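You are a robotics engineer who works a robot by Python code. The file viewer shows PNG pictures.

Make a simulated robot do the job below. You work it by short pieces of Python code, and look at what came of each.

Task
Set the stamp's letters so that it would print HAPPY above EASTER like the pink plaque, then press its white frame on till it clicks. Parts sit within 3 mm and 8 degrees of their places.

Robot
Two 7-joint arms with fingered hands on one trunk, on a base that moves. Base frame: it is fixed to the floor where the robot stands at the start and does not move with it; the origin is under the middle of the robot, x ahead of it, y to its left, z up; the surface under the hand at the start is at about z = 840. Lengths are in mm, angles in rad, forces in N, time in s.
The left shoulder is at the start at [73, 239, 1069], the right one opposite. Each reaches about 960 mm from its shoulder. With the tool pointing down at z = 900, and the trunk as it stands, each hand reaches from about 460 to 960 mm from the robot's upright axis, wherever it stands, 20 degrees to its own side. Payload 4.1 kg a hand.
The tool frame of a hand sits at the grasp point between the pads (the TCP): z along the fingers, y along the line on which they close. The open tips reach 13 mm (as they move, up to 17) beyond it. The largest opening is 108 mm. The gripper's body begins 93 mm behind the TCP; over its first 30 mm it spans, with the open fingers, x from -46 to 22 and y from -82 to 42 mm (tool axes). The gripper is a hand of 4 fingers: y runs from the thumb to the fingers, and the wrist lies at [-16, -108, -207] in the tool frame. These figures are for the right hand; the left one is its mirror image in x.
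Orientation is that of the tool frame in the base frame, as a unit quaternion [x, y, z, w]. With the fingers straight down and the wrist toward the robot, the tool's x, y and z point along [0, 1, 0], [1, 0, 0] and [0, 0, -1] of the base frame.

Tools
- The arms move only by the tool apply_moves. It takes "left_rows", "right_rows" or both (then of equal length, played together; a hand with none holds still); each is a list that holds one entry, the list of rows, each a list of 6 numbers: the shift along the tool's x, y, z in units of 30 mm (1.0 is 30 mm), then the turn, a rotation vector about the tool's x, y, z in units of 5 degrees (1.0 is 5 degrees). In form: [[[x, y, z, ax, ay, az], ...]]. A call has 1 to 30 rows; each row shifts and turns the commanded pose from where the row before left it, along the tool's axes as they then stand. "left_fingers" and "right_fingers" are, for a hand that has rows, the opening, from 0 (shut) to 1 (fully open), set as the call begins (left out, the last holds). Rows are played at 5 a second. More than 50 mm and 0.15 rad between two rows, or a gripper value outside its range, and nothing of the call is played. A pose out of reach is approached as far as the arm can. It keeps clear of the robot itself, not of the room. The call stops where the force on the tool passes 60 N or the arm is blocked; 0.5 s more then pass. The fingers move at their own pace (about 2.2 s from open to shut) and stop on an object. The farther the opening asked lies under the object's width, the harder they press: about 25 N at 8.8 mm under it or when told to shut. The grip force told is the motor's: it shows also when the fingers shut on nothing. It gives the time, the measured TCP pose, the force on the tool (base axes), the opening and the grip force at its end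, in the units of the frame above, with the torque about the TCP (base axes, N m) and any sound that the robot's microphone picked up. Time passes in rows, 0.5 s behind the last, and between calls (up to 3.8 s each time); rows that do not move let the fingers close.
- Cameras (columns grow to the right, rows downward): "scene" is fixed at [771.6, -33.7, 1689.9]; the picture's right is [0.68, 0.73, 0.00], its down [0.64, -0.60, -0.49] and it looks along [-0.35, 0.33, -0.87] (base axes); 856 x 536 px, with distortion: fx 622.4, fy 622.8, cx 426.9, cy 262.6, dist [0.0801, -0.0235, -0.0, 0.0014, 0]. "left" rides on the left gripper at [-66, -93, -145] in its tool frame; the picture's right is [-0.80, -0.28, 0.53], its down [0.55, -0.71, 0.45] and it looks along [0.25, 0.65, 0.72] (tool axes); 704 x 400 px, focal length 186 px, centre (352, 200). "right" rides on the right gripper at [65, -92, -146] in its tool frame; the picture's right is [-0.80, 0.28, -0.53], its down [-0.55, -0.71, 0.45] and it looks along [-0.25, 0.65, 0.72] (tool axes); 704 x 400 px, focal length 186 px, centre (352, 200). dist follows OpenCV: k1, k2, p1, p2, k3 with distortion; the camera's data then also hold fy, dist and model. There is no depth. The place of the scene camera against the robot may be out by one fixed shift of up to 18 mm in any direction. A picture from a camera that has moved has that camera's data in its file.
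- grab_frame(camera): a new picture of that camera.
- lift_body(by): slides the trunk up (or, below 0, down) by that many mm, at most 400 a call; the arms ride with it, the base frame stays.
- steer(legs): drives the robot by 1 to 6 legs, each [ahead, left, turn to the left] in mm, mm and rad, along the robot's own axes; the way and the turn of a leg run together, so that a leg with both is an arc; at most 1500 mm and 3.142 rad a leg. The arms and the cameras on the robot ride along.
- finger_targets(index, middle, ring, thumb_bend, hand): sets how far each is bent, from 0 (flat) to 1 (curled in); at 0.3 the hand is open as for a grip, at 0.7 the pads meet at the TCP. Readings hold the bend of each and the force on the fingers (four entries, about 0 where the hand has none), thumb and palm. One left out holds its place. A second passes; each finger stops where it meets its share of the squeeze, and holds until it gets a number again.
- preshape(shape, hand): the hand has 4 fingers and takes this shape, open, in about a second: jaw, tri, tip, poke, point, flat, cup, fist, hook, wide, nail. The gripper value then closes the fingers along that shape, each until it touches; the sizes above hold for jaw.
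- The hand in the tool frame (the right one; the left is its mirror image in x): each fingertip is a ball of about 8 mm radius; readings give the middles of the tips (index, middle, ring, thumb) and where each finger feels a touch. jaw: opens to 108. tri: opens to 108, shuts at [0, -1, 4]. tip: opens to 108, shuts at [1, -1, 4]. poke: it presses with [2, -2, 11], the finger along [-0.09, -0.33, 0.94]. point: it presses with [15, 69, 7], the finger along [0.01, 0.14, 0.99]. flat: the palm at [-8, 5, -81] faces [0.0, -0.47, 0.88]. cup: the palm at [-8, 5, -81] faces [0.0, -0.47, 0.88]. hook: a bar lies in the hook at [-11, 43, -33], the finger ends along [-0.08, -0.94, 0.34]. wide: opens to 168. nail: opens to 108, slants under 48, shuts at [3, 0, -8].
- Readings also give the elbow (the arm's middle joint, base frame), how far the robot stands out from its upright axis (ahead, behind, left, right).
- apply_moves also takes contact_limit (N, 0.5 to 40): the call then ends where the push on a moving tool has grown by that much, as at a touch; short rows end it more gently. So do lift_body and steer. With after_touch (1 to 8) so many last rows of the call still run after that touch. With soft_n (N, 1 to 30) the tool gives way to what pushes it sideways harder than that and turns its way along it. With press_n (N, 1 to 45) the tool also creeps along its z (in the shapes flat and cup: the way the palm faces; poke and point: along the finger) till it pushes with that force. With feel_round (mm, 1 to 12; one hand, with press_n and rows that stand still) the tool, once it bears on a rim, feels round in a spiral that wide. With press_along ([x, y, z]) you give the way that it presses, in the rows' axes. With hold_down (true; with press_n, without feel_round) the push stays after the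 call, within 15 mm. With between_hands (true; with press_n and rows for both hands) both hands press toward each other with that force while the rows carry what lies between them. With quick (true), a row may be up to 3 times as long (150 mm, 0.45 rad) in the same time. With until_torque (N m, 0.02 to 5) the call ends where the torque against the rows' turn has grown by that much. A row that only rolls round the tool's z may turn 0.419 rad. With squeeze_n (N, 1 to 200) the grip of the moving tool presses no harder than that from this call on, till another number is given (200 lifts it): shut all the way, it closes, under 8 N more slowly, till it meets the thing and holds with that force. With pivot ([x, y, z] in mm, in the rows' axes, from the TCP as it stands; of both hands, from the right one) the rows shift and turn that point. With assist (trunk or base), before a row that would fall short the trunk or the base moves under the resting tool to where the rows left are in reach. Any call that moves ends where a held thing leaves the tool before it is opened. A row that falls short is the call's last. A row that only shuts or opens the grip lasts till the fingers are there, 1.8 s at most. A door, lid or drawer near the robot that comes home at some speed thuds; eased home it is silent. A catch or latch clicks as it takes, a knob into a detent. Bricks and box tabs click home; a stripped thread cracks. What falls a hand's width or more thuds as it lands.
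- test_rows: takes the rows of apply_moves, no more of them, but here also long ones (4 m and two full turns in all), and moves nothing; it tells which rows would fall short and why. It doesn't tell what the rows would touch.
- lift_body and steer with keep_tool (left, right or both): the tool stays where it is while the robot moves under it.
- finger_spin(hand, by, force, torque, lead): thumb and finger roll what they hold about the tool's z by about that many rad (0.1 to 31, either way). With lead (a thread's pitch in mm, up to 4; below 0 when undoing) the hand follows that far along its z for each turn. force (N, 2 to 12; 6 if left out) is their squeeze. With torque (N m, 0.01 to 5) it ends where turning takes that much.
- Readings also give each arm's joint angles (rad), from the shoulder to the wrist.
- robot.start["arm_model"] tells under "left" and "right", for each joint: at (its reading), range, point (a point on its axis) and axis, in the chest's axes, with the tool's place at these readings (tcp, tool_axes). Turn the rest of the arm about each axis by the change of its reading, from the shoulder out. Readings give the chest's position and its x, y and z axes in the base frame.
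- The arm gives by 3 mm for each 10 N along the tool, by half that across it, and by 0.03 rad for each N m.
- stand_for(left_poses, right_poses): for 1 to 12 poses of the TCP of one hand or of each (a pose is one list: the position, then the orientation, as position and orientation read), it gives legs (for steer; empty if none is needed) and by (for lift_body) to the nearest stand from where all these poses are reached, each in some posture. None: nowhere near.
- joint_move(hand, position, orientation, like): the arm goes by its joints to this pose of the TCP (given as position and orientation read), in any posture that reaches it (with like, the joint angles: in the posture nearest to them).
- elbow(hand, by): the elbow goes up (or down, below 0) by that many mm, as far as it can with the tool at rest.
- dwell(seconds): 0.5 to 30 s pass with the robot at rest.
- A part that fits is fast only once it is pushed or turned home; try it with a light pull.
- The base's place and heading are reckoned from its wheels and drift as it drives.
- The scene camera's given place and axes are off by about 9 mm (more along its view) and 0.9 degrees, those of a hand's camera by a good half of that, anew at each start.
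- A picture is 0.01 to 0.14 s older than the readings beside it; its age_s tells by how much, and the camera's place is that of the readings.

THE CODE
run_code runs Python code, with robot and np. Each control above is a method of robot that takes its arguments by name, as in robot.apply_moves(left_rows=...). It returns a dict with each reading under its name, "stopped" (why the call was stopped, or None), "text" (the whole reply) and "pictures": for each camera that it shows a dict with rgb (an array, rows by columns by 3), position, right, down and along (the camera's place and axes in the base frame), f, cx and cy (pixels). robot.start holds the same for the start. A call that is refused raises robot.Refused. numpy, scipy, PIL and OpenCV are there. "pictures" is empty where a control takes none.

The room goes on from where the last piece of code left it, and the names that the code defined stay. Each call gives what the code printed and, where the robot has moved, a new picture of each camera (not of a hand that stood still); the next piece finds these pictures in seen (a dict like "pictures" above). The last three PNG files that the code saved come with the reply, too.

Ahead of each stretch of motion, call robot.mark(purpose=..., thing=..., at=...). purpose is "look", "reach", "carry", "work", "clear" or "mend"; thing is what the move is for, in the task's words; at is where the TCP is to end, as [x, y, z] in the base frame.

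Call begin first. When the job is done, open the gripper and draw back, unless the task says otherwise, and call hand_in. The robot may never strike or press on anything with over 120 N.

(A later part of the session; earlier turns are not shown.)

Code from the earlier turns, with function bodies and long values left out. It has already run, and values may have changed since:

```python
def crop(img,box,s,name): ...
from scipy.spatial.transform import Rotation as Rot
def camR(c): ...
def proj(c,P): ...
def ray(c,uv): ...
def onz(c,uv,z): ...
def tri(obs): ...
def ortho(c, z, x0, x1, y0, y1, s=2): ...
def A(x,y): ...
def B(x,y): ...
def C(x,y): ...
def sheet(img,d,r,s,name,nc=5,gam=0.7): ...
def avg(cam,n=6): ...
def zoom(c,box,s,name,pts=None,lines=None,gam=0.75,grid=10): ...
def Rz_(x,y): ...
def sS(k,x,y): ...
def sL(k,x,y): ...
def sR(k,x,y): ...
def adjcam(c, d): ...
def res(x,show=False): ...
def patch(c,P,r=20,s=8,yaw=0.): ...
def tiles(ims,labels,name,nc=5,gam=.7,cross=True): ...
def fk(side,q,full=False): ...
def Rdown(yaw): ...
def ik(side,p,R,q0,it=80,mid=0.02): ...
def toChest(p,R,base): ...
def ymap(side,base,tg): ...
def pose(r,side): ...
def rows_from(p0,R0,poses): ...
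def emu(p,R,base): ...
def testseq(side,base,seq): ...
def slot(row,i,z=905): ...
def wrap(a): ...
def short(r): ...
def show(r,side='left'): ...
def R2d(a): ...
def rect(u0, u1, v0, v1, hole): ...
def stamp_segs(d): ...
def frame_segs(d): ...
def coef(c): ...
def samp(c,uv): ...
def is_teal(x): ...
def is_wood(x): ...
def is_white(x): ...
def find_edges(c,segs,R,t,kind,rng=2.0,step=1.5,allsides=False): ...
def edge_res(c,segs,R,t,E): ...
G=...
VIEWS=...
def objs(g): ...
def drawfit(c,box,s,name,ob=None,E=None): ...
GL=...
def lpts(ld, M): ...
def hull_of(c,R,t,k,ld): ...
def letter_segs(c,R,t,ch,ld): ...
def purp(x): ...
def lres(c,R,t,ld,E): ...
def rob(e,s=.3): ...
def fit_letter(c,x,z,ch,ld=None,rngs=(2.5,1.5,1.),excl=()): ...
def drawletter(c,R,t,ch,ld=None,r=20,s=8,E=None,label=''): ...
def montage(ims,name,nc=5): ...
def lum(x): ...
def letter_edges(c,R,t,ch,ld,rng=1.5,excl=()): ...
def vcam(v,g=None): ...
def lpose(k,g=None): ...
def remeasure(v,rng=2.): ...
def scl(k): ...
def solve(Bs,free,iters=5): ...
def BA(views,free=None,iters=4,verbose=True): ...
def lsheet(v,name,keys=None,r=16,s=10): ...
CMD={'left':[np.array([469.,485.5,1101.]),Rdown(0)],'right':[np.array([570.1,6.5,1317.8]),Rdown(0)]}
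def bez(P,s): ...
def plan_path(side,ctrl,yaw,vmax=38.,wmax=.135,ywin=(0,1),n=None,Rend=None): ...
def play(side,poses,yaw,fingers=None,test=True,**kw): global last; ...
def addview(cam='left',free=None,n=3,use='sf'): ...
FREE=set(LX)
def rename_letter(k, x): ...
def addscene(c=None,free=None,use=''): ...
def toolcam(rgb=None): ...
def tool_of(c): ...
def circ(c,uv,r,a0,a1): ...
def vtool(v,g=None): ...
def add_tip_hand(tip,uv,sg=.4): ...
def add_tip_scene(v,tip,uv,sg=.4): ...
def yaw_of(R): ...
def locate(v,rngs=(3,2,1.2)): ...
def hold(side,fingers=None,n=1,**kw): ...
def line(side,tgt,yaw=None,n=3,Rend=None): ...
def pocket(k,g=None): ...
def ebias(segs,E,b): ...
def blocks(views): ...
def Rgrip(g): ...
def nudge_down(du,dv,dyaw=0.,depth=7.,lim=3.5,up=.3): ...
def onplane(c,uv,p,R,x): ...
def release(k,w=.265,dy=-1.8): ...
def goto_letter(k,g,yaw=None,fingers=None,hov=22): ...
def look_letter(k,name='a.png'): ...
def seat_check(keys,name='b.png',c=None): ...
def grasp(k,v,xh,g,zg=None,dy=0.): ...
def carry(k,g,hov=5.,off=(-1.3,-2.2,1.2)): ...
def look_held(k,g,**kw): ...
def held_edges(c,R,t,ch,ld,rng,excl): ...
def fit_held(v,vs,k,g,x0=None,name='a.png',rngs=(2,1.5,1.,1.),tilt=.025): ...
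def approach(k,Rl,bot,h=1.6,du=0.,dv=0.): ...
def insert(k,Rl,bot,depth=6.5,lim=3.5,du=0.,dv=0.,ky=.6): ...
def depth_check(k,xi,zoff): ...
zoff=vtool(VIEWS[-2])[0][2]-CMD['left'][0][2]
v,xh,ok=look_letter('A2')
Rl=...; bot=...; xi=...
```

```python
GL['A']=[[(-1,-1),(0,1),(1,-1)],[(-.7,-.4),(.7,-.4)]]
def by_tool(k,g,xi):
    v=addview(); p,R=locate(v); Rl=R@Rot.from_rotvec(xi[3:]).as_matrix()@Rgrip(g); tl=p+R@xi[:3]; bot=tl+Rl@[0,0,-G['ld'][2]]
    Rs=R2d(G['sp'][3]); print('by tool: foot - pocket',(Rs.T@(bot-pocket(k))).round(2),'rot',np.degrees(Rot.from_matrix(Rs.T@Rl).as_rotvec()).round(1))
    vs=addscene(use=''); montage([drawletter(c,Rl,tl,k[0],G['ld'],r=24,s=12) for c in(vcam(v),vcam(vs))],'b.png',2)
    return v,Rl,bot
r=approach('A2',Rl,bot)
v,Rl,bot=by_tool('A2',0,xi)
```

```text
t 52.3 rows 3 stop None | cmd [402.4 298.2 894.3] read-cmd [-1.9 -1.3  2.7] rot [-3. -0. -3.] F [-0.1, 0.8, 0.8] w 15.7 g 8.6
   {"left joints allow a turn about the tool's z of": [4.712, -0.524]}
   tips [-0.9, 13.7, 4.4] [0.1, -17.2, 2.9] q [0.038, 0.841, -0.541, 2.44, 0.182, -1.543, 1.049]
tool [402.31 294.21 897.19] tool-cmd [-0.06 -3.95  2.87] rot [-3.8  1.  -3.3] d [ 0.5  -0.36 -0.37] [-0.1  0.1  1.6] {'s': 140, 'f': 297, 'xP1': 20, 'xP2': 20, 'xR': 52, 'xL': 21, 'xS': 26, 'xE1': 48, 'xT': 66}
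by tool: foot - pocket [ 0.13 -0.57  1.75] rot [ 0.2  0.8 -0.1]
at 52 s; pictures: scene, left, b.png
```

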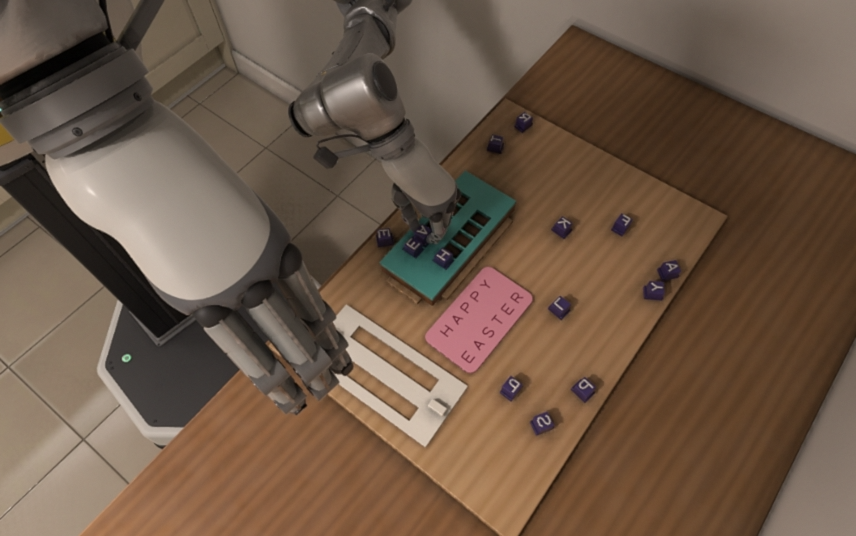

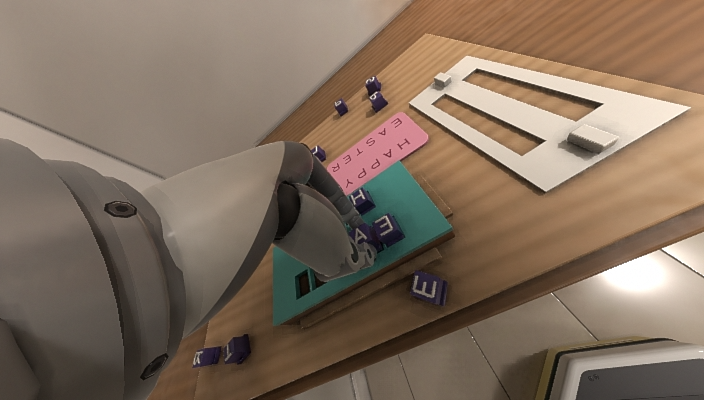

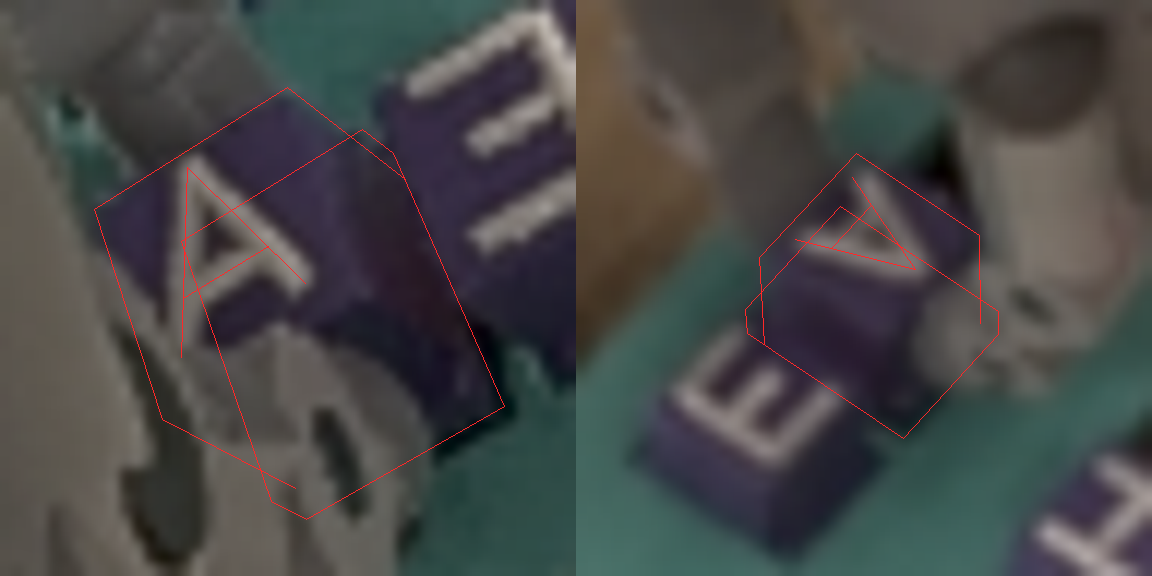

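```python
xi2,Rl2,bot2=fit_held(VIEWS[-2],VIEWS[-1],'A2',0,x0=xi,rngs=(1.2,1,1))
if np.linalg.norm((bot2-bot)[:2])<.9: bot=(bot+bot2)/2
zoff=vtool(v)[0][2]-CMD['left'][0][2]
r=insert('A2',Rl,bot,depth=6)
v,d=depth_check('A2',xi,zoff)
```

```text
in tool [-1.05 -0.9  -2.89] [ 0.3  1.  -0.4] +- [0.24 0.32 0.49] [1.1 0.9 1.2] [43, 26]
foot - pocket (u,v,z) [ 0.62 -0.15  1.18] rot [0.8 0.4 0.4]
t 54.2 rows 6 stop stopped in row 6 (left hand): the force on the tool changed by as much as was asked; the commanded pose now lies on the row's line, as far along as the tool got | cmd [401.9 298.5 886.9] read-cmd [-0.9 -1.7  6.9] rot [-3. -0. -4.] F [-0.4, -0.9, 1.7] w 13.6 g 7.8
   {"left joints allow a turn about the tool's z of": [4.712, -0.524], 'stopped in row 6 (left hand)': "the force on the tool changed by as much as was asked; the commanded pose now lies on the row's line, as far along as the tool got"}
   tips [0.8, 14.1, 5.2] [0.1, -17.2, 2.9] q [0.03, 0.84, -0.543, 2.429, 0.171, -1.527, 1.047]
tool [401.78 294.94 892.24] tool-cmd [-0.17 -3.52 -1.56] rot [-4.5  0.7 -4.4] d [ 0.65 -1.37 -1.35] [ 0.5 -1.1 -1.7] {'s': 142, 'f': 297, 'xP1': 20, 'xP2': 19, 'xR': 53, 'xL': 21, 'xS': 27, 'xE1': 42, 'xT': 57}
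foot by tool [-0.29  0.22 -3.2 ]
at 54 s; pictures: scene, left, a.png
```

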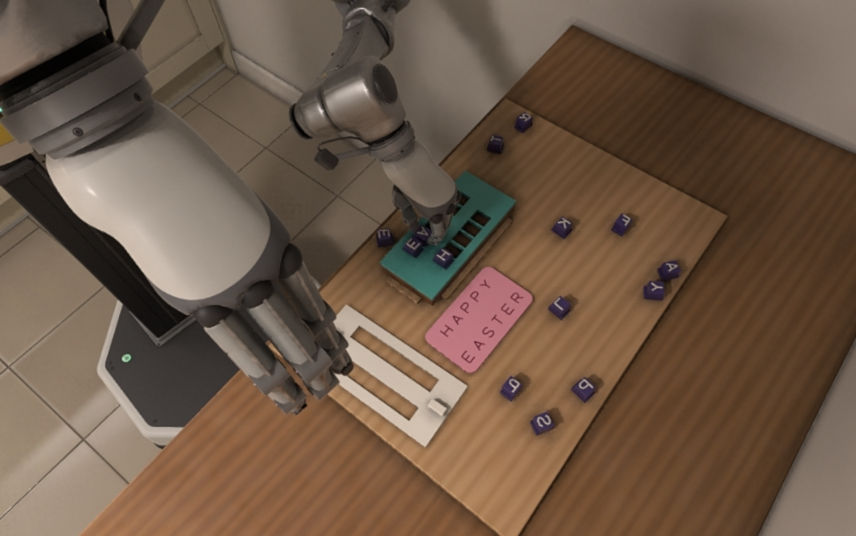

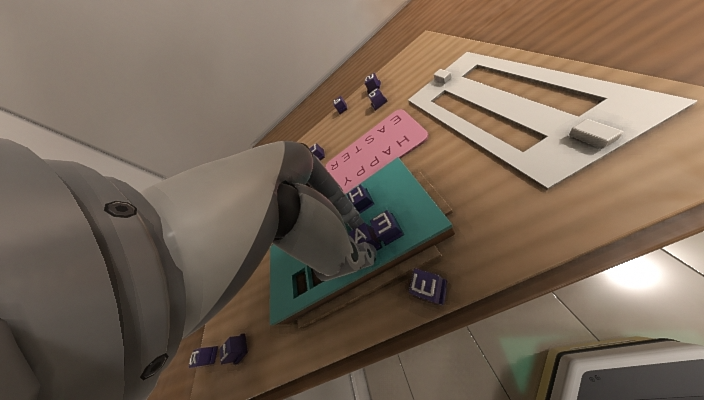

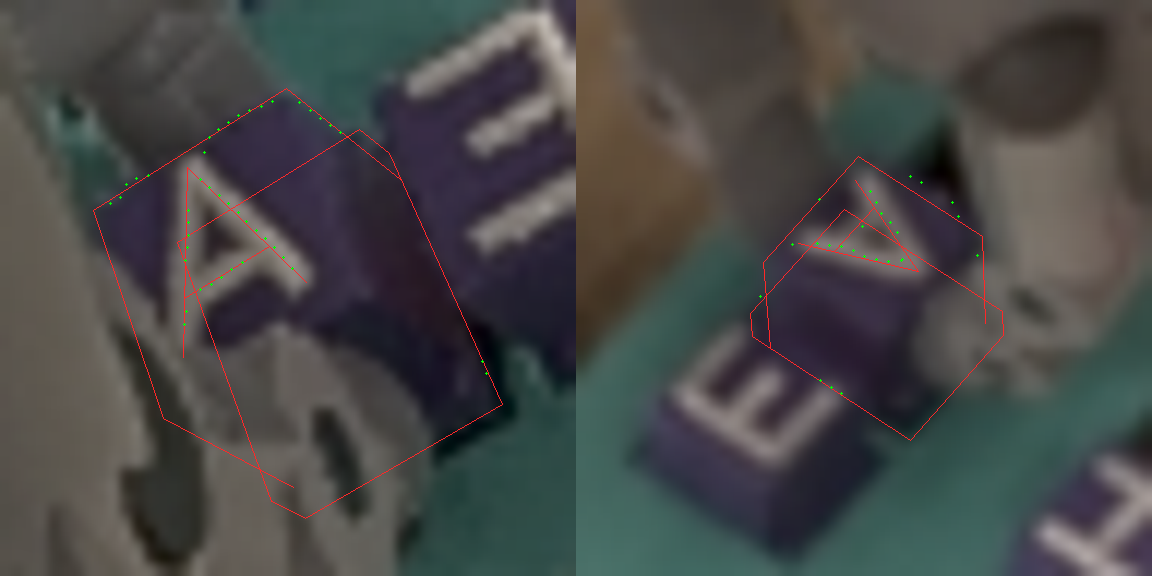

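```python
ims=[];lab=[]
x=G['xS']; P=np.r_[x[:2],G['zl'][0]+G['ld'][7]]
for i in (0,2,10):
    if 'c' in VIEWS[i]:
        im=patch(vcam(VIEWS[i]),P,13,12,x[2]); ims+=[im,im[::-1,::-1]]; lab+=[f'v{i}',f'v{i} turned']
c=vcam(VIEWS[0]); Pp=onz(c,(487.5,331.5),854); im=patch(c,Pp,13,12,np.radians(186)); ims+=[im[:,::-1],im[::-1]]; lab+=['plaque mirrored','turned']
tiles(ims,lab,'a.png',nc=4)
```

```text
at 54 s; pictures: a.png
```

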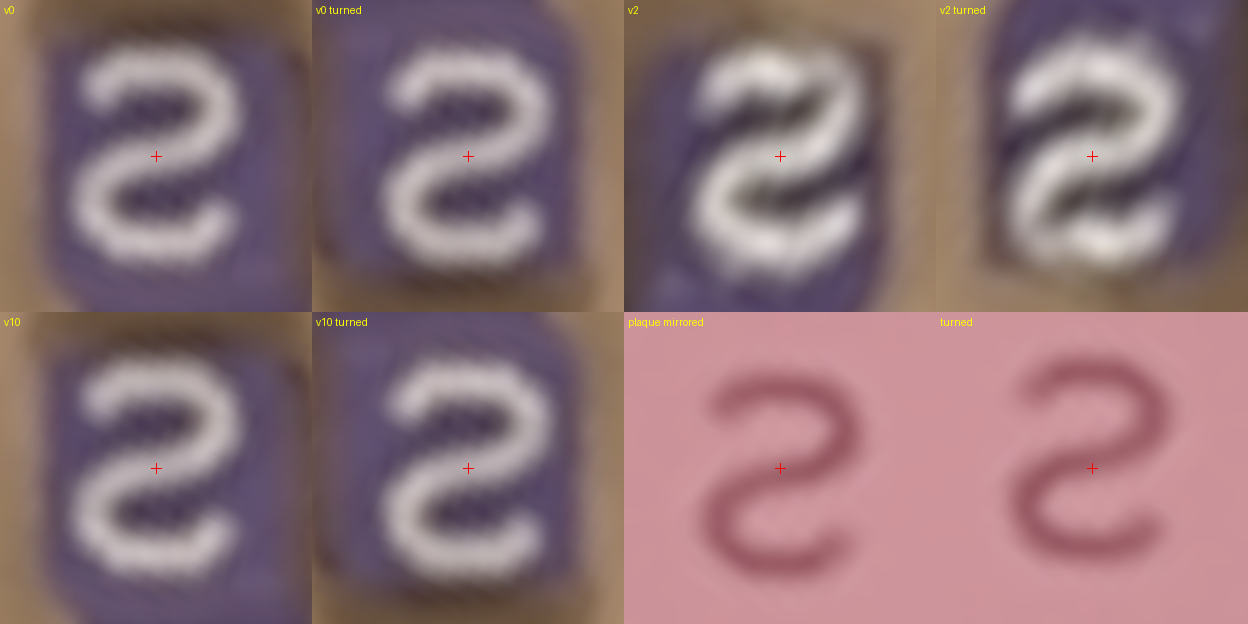

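```python
GL['S']=[[(.88,.72),(.5,1),(-.5,1),(-.95,.68),(-.95,.38),(-.55,.1),(.55,-.1),(.95,-.38),(.95,-.68),(.5,-1),(-.5,-1),(-.88,-.72)]]
r=release('A2',w=.245,dy=-1.2)
OFF=np.array([1.,-4.,1.5])
r=goto_letter('S',0)
v,xh,ok=look_letter('S'); print(ok)
seat_check(['H','E2','A2'])
ims=[patch(vcam(VIEWS[0]),np.r_[G['x'+k][:2],G['zl'][0]+G['ld'][7]],13,12,G['x'+k][2]) for k in ['P1','P2','R','Y','T']]
ims+=[patch(vcam(VIEWS[i]),np.r_[G['x'+k][:2],G['zl'][0]+G['ld'][7]],13,12,G['x'+k][2]) for k,i in [('P1',2),('P2',2),('R',3),('Y',7),('T',3)]]
tiles(ims,['P1','P2','R','Y','T']*2,'c.png')
```

```text
t 55.9 rows 2 stop None | cmd [400.8 298.3 889.4] read-cmd [-2.6 -1.1  4.6] rot [-3. -0. -4.] F [0.2, 0.5, 1.2] w 28.6 g 0.0
   {"left joints allow a turn about the tool's z of": [4.712, -0.524]}
   tips [-0.1, 21.7, 3.6] [1.4, -21.9, 3.1] q [0.026, 0.84, -0.543, 2.431, 0.169, -1.527, 1.047]
t 59.9 rows 14 stop None | cmd [709.8 219.8 891.8] read-cmd [-1.5  0.1  1.9] rot [ 3.  4. -1.] F [0.7, 0.2, 0.1] w 27.3 g 0.1
   {"left joints allow a turn about the tool's z of": [2.793, -0.524]}
   tips [0.5, 21.4, 4.6] [1.4, -21.9, 3.1] q [0.901, 0.253, -0.644, 1.068, 0.084, -1.792, 1.714]
tool [709.79 218.05 892.99] tool-cmd [-0.03 -1.72  1.19] rot [ 1.9 -0.3 -0.8] d [0.66 0.03 0.2 ] [-0.1  0.9 -0.3] {'s': 23, 'f': 13, 'xP1': 48, 'xS': 61}
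S shift [-0.26  0.06  0.02] 58 0.18 in tool [-1.58 -1.78 19.68]
True
 seat H [-0.01  0.04  0.84] [-0.   0.1 -0.6] 34
 seat E2 [0. 0. 0.] [0. 0. 0.] 0
 seat A2 [0. 0. 0.] [0. 0. 0.] 0
at 60 s; pictures: scene, left, a.png, b.png, c.png
```

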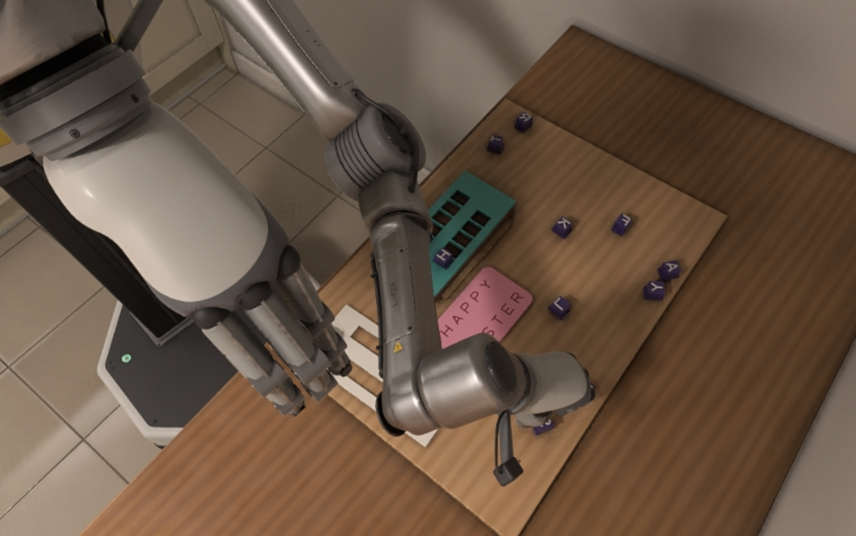

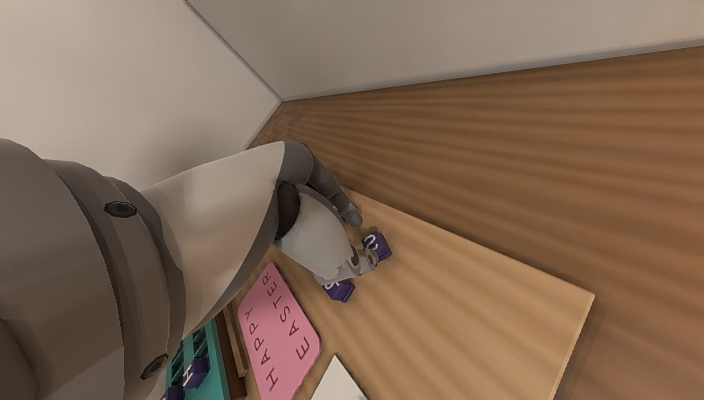

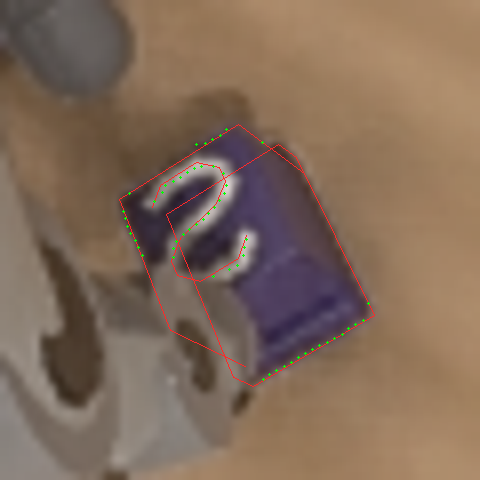

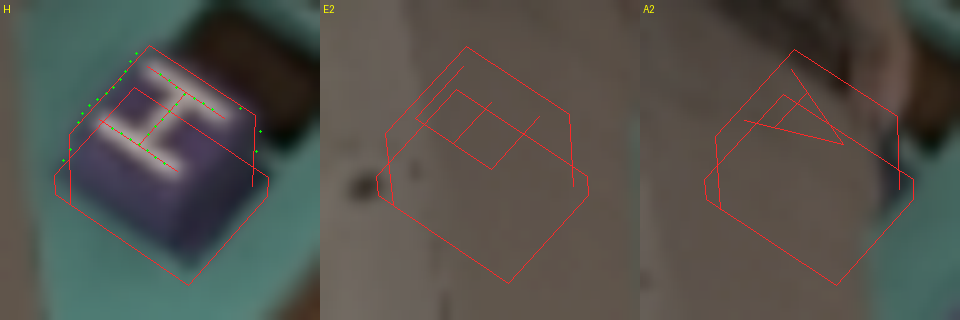

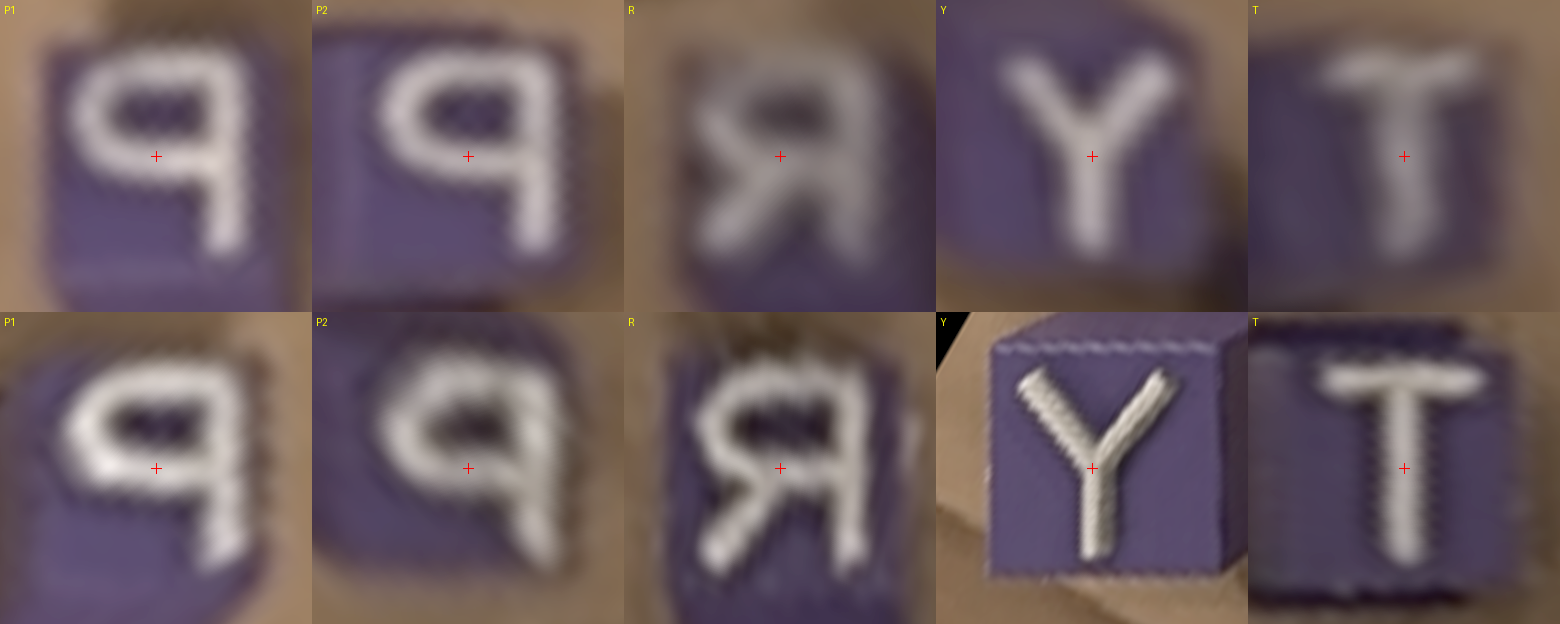

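```python
def carry(k,g,hov=22.,off=(-.2,-3.7,2.7),ywin=(.12,.8)):
    FREE.discard(k); pk=pocket(k); ys=G['sp'][3]+np.radians(g)
    tgt=pk+[0,0,18.2+hov]-np.array(off)-Rdown(ys)@[-.3,-1.,0]; p0=CMD['left'][0]
    robot.mark(purpose='carry',thing='letter '+k[0],at=[float(pk[0]),float(pk[1]),892.])
    top=np.r_[tgt[:2],960]
    return play('left',plan_path('left',[p0+[0,0,70],p0+[0,0,85],top,top,tgt+[0,0,25],tgt],ys,ywin=ywin,vmax=36),ys)
if grasp('S',v,xh,0):
    r=carry('S',0); xi,Rl,bot=look_held('S',0)
    seat_check(['H','E2','A2'],c=vcam(VIEWS[-1]))
```

```text
t 61.5 rows 3 stop None | cmd [710.8 217.5 870.1] read-cmd [-3.6  0.   2.4] rot [ 0.  2. -1.] F [0.0, 0.9, 0.1] w 27.3 g 0.1
   {"left joints allow a turn about the tool's z of": [2.618, -0.524]}
   tips [0.5, 21.4, 4.6] [1.4, -21.9, 3.1] q [0.894, 0.232, -0.654, 1.016, 0.077, -1.751, 1.738]
t 62.8 rows 1 stop None | cmd [710.8 217.5 870.1] read-cmd [-3.6 -0.1  2.3] rot [ 0.  2. -1.] F [-0.2, 0.6, -0.4] w 18.5 g 8.1
   {"left joints allow a turn about the tool's z of": [2.618, -0.524]}
   tips [-1.4, 15.4, 4.7] [0.3, -16.6, 3.3] q [0.894, 0.232, -0.654, 1.016, 0.077, -1.751, 1.737]
[6.8, 0.0, 0.1, 0.0, 6.9, 0.1]
t 66.6 rows 14 stop None | cmd [398.5 321.1 915.3] read-cmd [-3.1 -0.   4. ] rot [1. 4. 6.] F [0.3, 0.0, -0.7] w 18.4 g 8.2
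   {"left joints allow a turn about the tool's z of": [4.712, -0.524]}
   tips [-0.5, 15.7, 3.9] [0.3, -16.6, 3.3] q [0.005, 0.859, -0.424, 2.48, 0.257, -1.571, 0.99]
tool [397.66 318.46 918.31] tool-cmd [-0.81 -2.65  3.03] rot [2.9 3.2 3.4] d [ 1.2  -1.94 -1.43] [0.3 1.  0.2] {'s': 160, 'f': 295, 'xP1': 21, 'xP2': 20, 'xR': 46, 'xL': 32, 'xE1': 62, 'xT': 59}
in tool [-1.04  0.9  -1.62] [ 0.1 -0.5  0.1] +- [0.23 0.18 0.3 ] [0.9 0.7 1. ] [70, 41]
foot - pocket (u,v,z) [ 1.35  0.25 21.02] rot [-0.4  0.3  0.1]
 seat H [-0.03  0.02  0.89] [-0.   0.1 -0.6] 34
 seat E2 [0.26 0.23 0.01] [-0.1  0.1 -0. ] 24
 seat A2 [0.05 0.08 0.74] [ 0.3 -0.1  0.9] 32
at 67 s; pictures: scene, left, a.png, b.png
```

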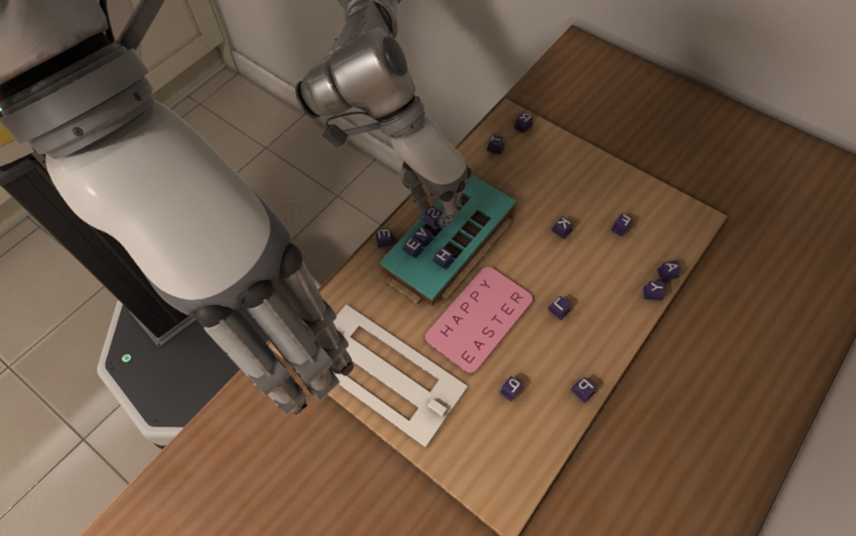

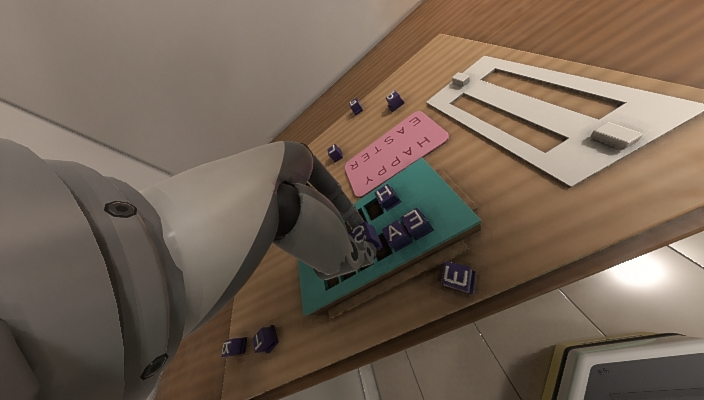

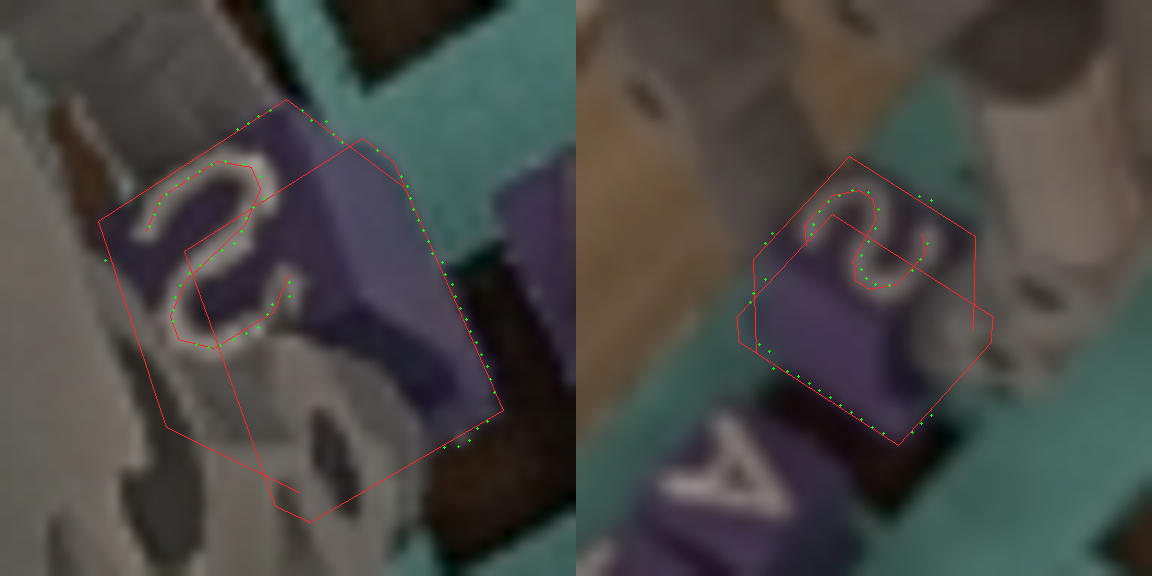

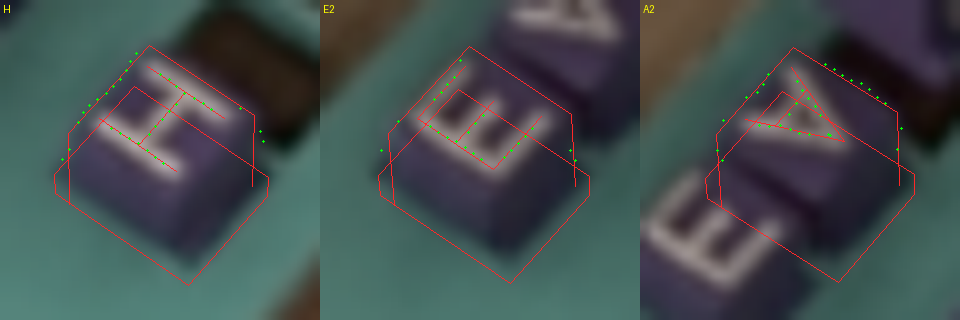

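```python
def place(k,g,xi,Rl,bot):
    r=approach(k,Rl,bot)
    v,Rl,bot=by_tool(k,g,xi)
    xi2,Rl2,bot2=fit_held(VIEWS[-2],VIEWS[-1],k,g,x0=xi,rngs=(1.2,1,1))
    if np.linalg.norm((bot2-bot)[:2])>1.0: print('fits disagree'); return None
    bot=(bot+bot2)/2
    zoff=vtool(v)[0][2]-CMD['left'][0][2]
    r=insert(k,Rl,bot,depth=6)
    v,d=depth_check(k,(xi+xi2)/2,zoff)
    return d
d=place('S',0,xi,Rl,bot)
```

```text
t 67.7 rows 3 stop None | cmd [397.2 320.7 895.9] read-cmd [-4.5 -1.7  3. ] rot [1. 4. 7.] F [0.9, -1.0, 0.6] w 18.5 g 8.4
   {"left joints allow a turn about the tool's z of": [4.712, -0.524]}
   tips [-0.5, 15.7, 3.9] [0.3, -16.6, 3.3] q [-0.024, 0.838, -0.45, 2.443, 0.208, -1.52, 0.981]
tool [396.62 316.86 898.03] tool-cmd [-0.55 -3.81  2.17] rot [2.2 4.1 4.3] d [-0.15 -1.94 -1.18] [ 2.2 -0.5  1.4] {'s': 131, 'f': 300, 'xP1': 23, 'xP2': 23, 'xR': 52, 'xL': 33, 'xE1': 49, 'xT': 63}
by tool: foot - pocket [ 0.07 -1.19  0.73] rot [-0.4  0.4  0.1]
in tool [-0.86  0.88 -1.78] [-0.4 -0.8 -0.5] +- [0.23 0.2  0.32] [1.1 1.  1.3] [47, 30]
foot - pocket (u,v,z) [ 0.26 -1.1   0.9 ] rot [-0.6 -0.2  0.6]
t 69.1 rows 6 stop None | cmd [396.8 321.8 889. ] read-cmd [-1.4 -0.9  3.6] rot [1. 4. 7.] F [-0.6, -0.3, 0.1] w 18.5 g 8.0
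   {"left joints allow a turn about the tool's z of": [4.712, -0.698]}
   tips [-0.5, 15.7, 3.9] [-0.8, -15.4, 3.2] q [-0.033, 0.836, -0.452, 2.429, 0.197, -1.501, 0.977]
tool [396.39 318.41 891.64] tool-cmd [-0.45 -3.37  2.59] rot [2.7 3.6 5.2] d [ 0.5  -0.71 -0.38] [-1.6 -0.1  1.2] {'s': 133, 'f': 305, 'xP1': 22, 'xP2': 22, 'xR': 53, 'xL': 35, 'xE1': 49, 'xT': 68}
foot by tool [ 0.17  0.43 -5.57]
at 69 s; pictures: scene, left, b.png, a.png
```

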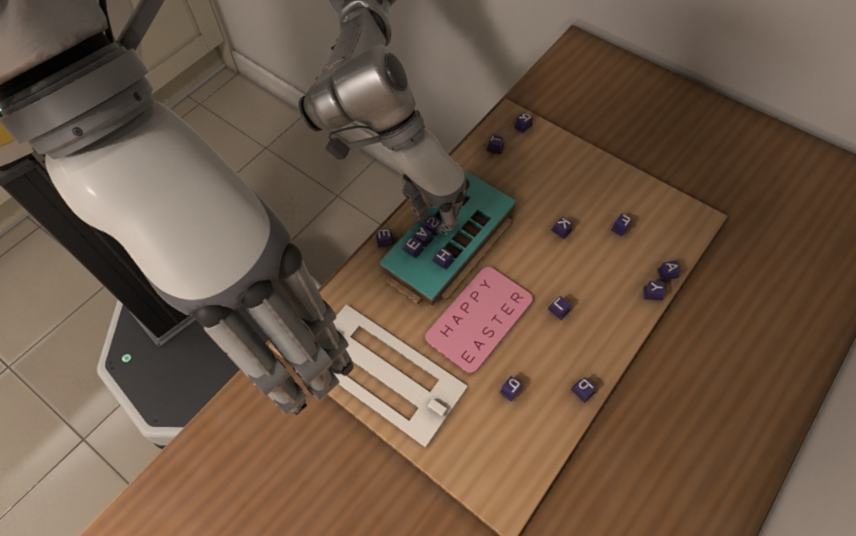

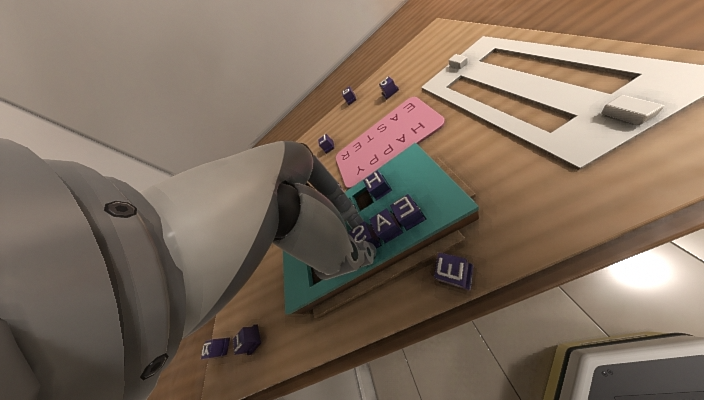

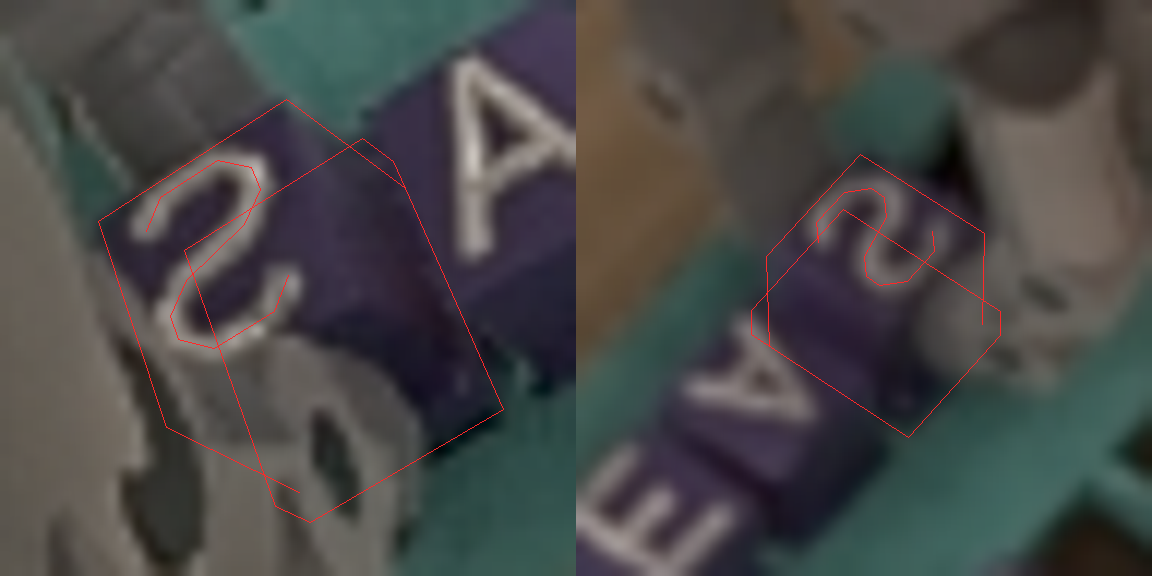

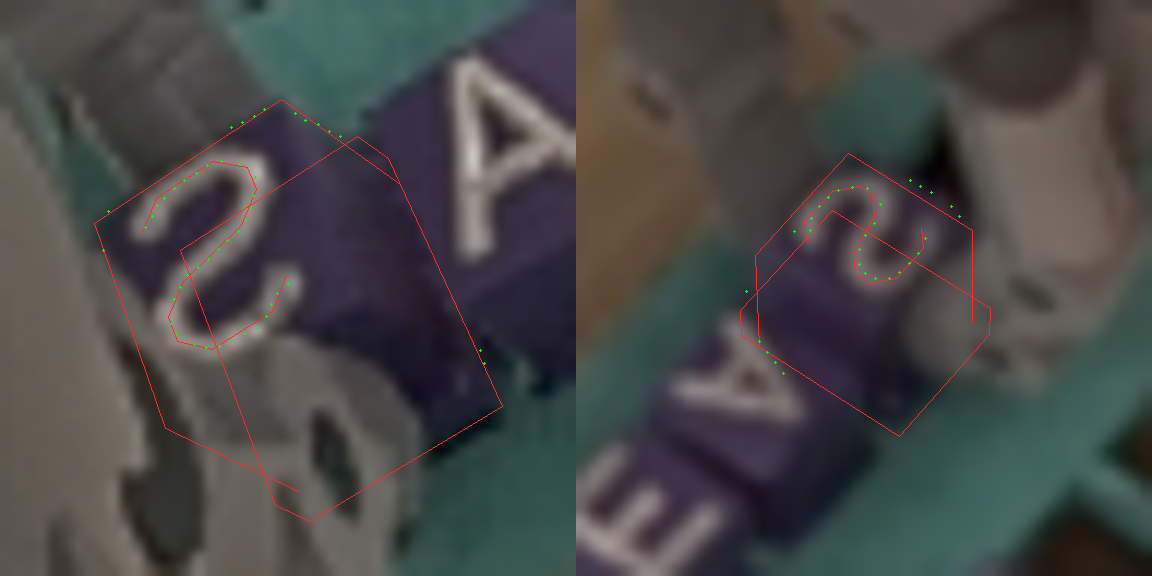

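```python
r=release('S',w=.255,dy=0.4)
OFF=np.array([-.5,-2.5,1.5])
r=goto_letter('T',0)
v,xh,ok=look_letter('T'); print(ok)
seat_check(['H','E2','A2','S'])
```

```text
t 70.5 rows 2 stop None | cmd [397.2 321.8 889. ] read-cmd [-1.7 -0.6  3.6] rot [1. 4. 7.] F [0.6, 0.2, 0.4] w 26.7 g 0.1
   {"left joints allow a turn about the tool's z of": [4.712, -0.698]}
   tips [-1.4, 19.6, 4.6] [1.1, -21.0, 3.1] q [-0.035, 0.836, -0.452, 2.429, 0.197, -1.501, 0.977]
t 75.9 rows 25 stop None | cmd [344.  520.1 891.8] read-cmd [-3.4  0.1  2.2] rot [-3.  2.  6.] F [-0.8, 0.3, 0.5] w 29.3 g 0.0
   {"left joints allow a turn about the tool's z of": [1.047, -1.92]}
   tips [-1.5, 21.8, 4.4] [0.4, -21.9, 3.6] q [0.367, 1.368, -0.571, 1.775, 1.864, -1.799, -2.224]
tool [342.8  519.15 893.53] tool-cmd [-1.17 -0.92  1.73] rot [-2.   1.6  6.4] d [-0.43  0.91 -0.58] [-1.4 -1.   0.5] {'s': 42, 'f': 35, 'xR': 97, 'xT': 39}
T shift [ 0.03 -0.08 -0.  ] 41 0.11 in tool [ 1.78  0.11 20.23]
True
 seat H [-0.01  0.03  0.87] [-0.1  0.1 -0.7] 34
 seat E2 [0.28 0.26 0.14] [-0.1  0.1  0. ] 22
 seat A2 [0.05 0.07 0.36] [ 0.1 -0.2  1. ] 27
 seat S [0.46 0.37 0.18] [0.1 0.  1. ] 31
at 76 s; pictures: scene, left, a.png, b.png
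```

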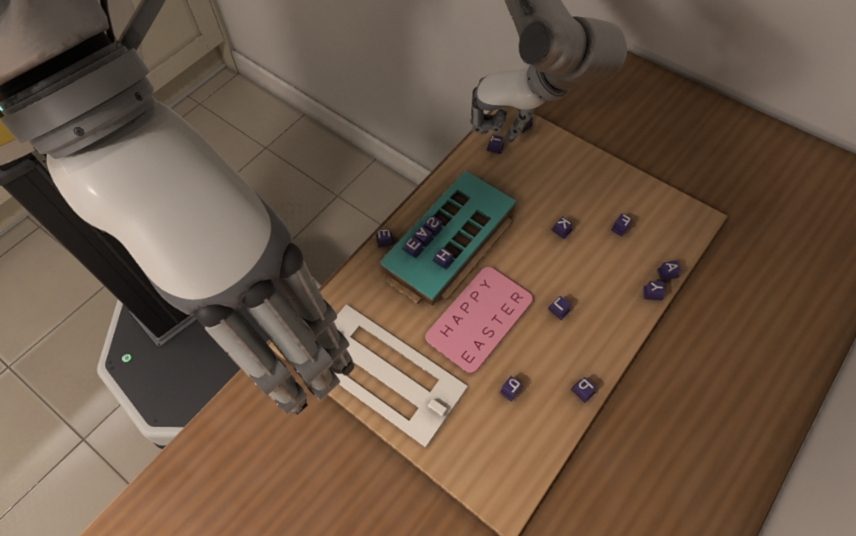

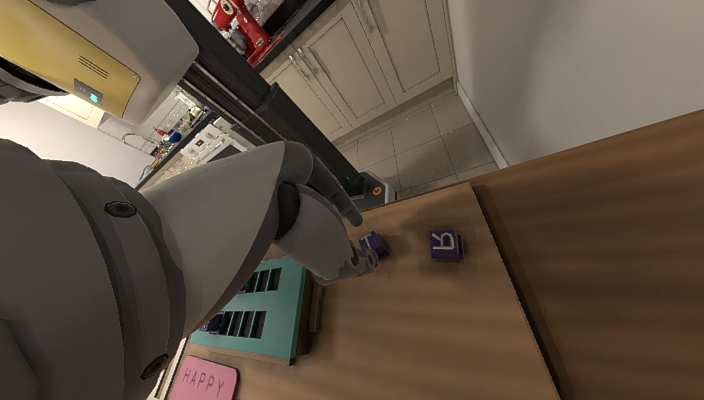

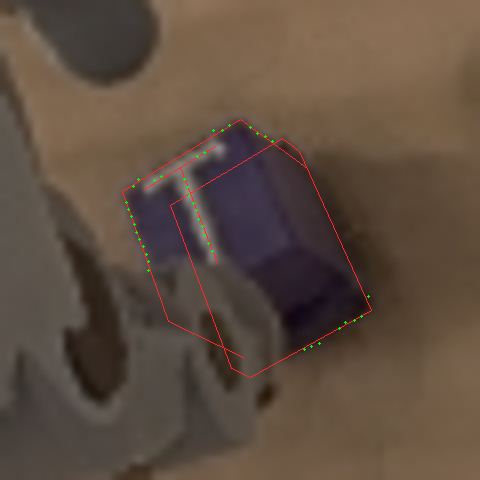

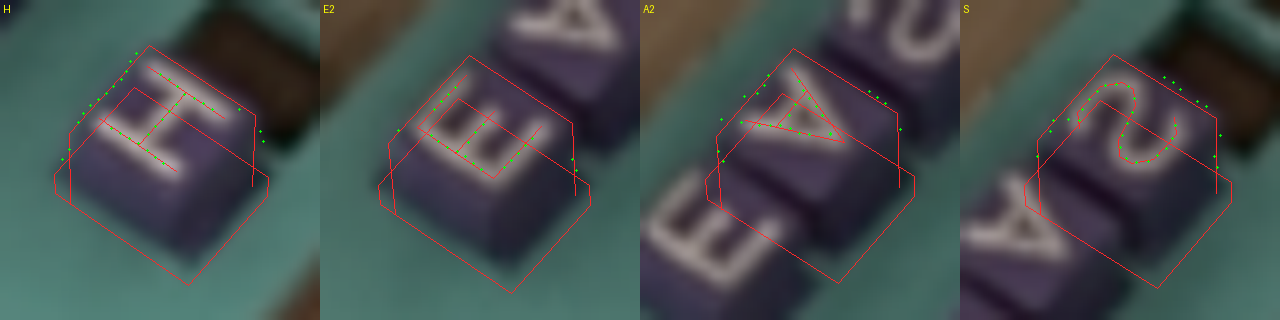

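```python
if grasp('T',v,xh,0):
    r=carry('T',0,off=(-.5,-3.2,2.5),ywin=(.1,.85)); xi,Rl,bot=look_held('T',0)
```

```text
t 77.1 rows 3 stop None | cmd [344.6 518.6 869.6] read-cmd [-2.7 -0.1  2.3] rot [-3.  2.  1.] F [-0.2, -1.0, 1.0] w 29.3 g 0.1
   {"left joints allow a turn about the tool's z of": [1.222, -1.92]}
   tips [-1.5, 21.8, 4.4] [0.4, -21.9, 3.6] q [0.363, 1.33, -0.593, 1.749, 1.82, -1.789, -2.241]
t 78.2 rows 1 stop None | cmd [344.6 518.6 869.6] read-cmd [-2.9 -0.1  2.6] rot [-3.  2.  1.] F [-0.1, 0.4, -0.2] w 18.8 g 7.6
   {"left joints allow a turn about the tool's z of": [1.222, -1.92]}
   tips [-1.9, 16.0, 3.9] [0.1, -14.9, 2.9] q [0.363, 1.33, -0.593, 1.751, 1.82, -1.787, -2.239]
[5.1, 0.0, 0.1, 0.1, 5.0, 0.0]
t 83.7 rows 25 stop None | cmd [395.3 344.2 915.5] read-cmd [-1.2 -1.5  2.5] rot [1. 2. 1.] F [-0.6, 0.0, -1.2] w 19.0 g 7.7
   {"left joints allow a turn about the tool's z of": [4.538, -0.698]}
   tips [-0.2, 15.8, 4.3] [0.1, -14.9, 2.9] q [0.037, 1.176, -0.585, 2.471, 0.297, -1.346, 1.255]
tool [394.98 341.29 917.41] tool-cmd [-0.36 -2.92  1.93] rot [-0.3  1.5  3. ] d [-0.04  0.92 -1.31] [-0.7  0.1 -1.3] {'s': 164, 'f': 298, 'xP1': 19, 'xP2': 24, 'xR': 42, 'xL': 34, 'xE1': 79}
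in tool [-1.92  1.29 -1.93] [ 0.2 -0.1 -0.9] +- [0.25 0.32 0.46] [1.1 0.7 1. ] [54, 38]
foot - pocket (u,v,z) [ 2.36 -1.38 20.43] rot [-0.1  0.3  1.1]
at 84 s; pictures: scene, left, a.png
```

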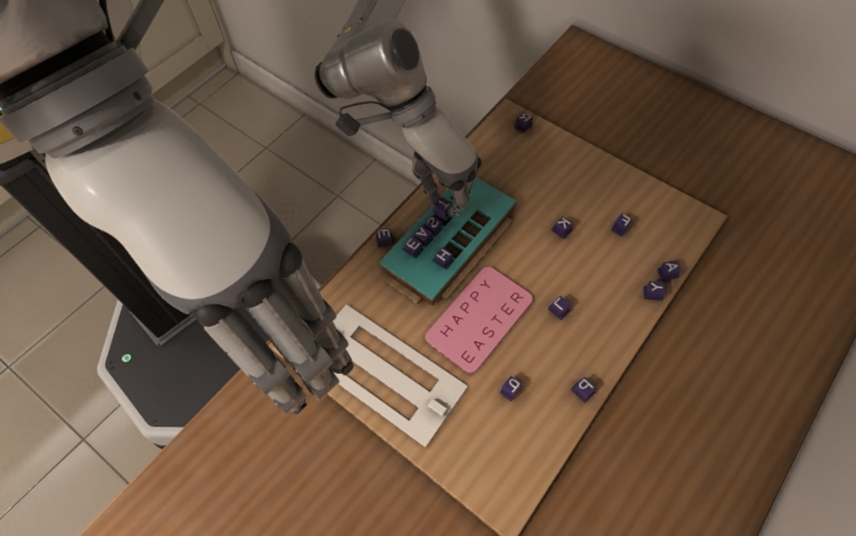

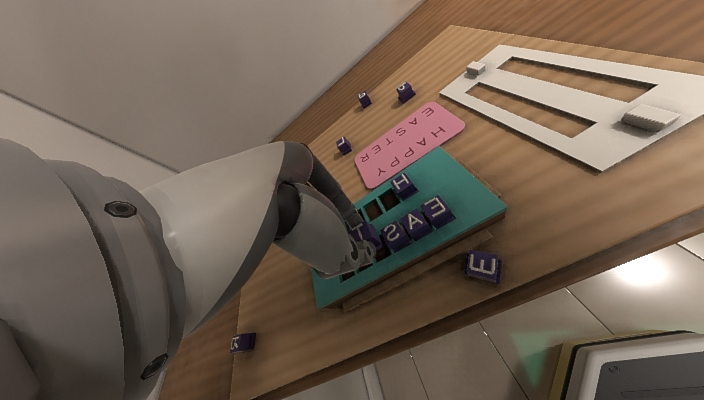

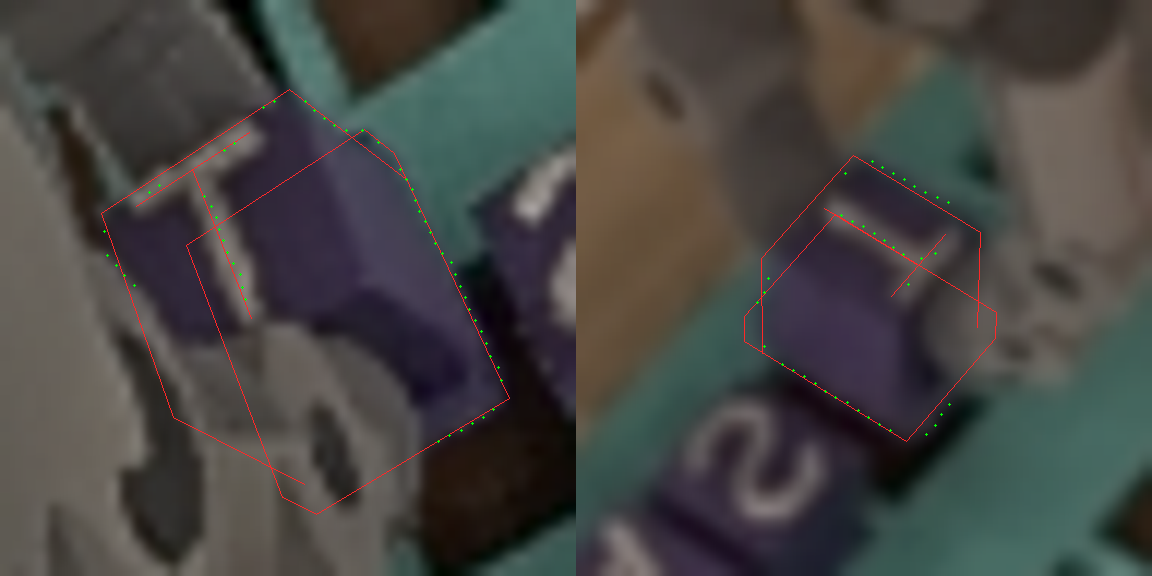

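```python
approach.__defaults__=(2.0,0.,0.)
d=place('T',0,xi,Rl,bot)
```

```text
t 84.8 rows 3 stop None | cmd [392.8 345.2 897. ] read-cmd [-1.6 -1.2  2.6] rot [-0.  3.  5.] F [-0.2, 0.5, 0.4] w 18.3 g 7.9
   {"left joints allow a turn about the tool's z of": [4.538, -0.698]}
   tips [-0.2, 15.8, 4.3] [0.1, -14.9, 2.9] q [0.007, 1.159, -0.6, 2.438, 0.26, -1.297, 1.236]
tool [392.43 342.78 899.28] tool-cmd [-0.37 -2.46  2.24] rot [-0.7  3.9  2.6] d [ 0.69 -0.05 -0.01] [-0.  -0.8  1.3] {'s': 139, 'f': 305, 'xP1': 18, 'xP2': 26, 'xR': 53, 'xL': 38, 'xE1': 66}
by tool: foot - pocket [-0.02  0.43  2.31] rot [-0.1  0.5  0.2]
in tool [-1.83  1.3  -1.57] [ 0.  -0.1 -1.3] +- [0.24 0.27 0.41] [1.1 0.9 1.1] [38, 26]
foot - pocket (u,v,z) [0.06 0.52 1.94] rot [-0.1  0.3  0.6]
t 86.5 rows 6 stop None | cmd [392.8 344.8 888.9] read-cmd [-3.4 -1.1  3.7] rot [-0.  6.  7.] F [-0.3, 0.0, 0.5] w 18.3 g 7.5
   {"left joints allow a turn about the tool's z of": [4.538, -0.698]}
   tips [-0.2, 15.8, 4.3] [0.1, -14.9, 2.9] q [0.002, 1.145, -0.611, 2.424, 0.241, -1.288, 1.232]
tool [392.11 342.01 891.76] tool-cmd [-0.73 -2.75  2.84] rot [-0.8  4.1  4.3] d [ 0.06 -0.72 -1.08] [-0.1 -0.4  1.1] {'s': 139, 'f': 304, 'xP1': 19, 'xP2': 27, 'xR': 55, 'xL': 37, 'xE1': 79}
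foot by tool [-0.41 -0.24 -5.4 ]
at 86 s; pictures: scene, left, b.png, a.png
```

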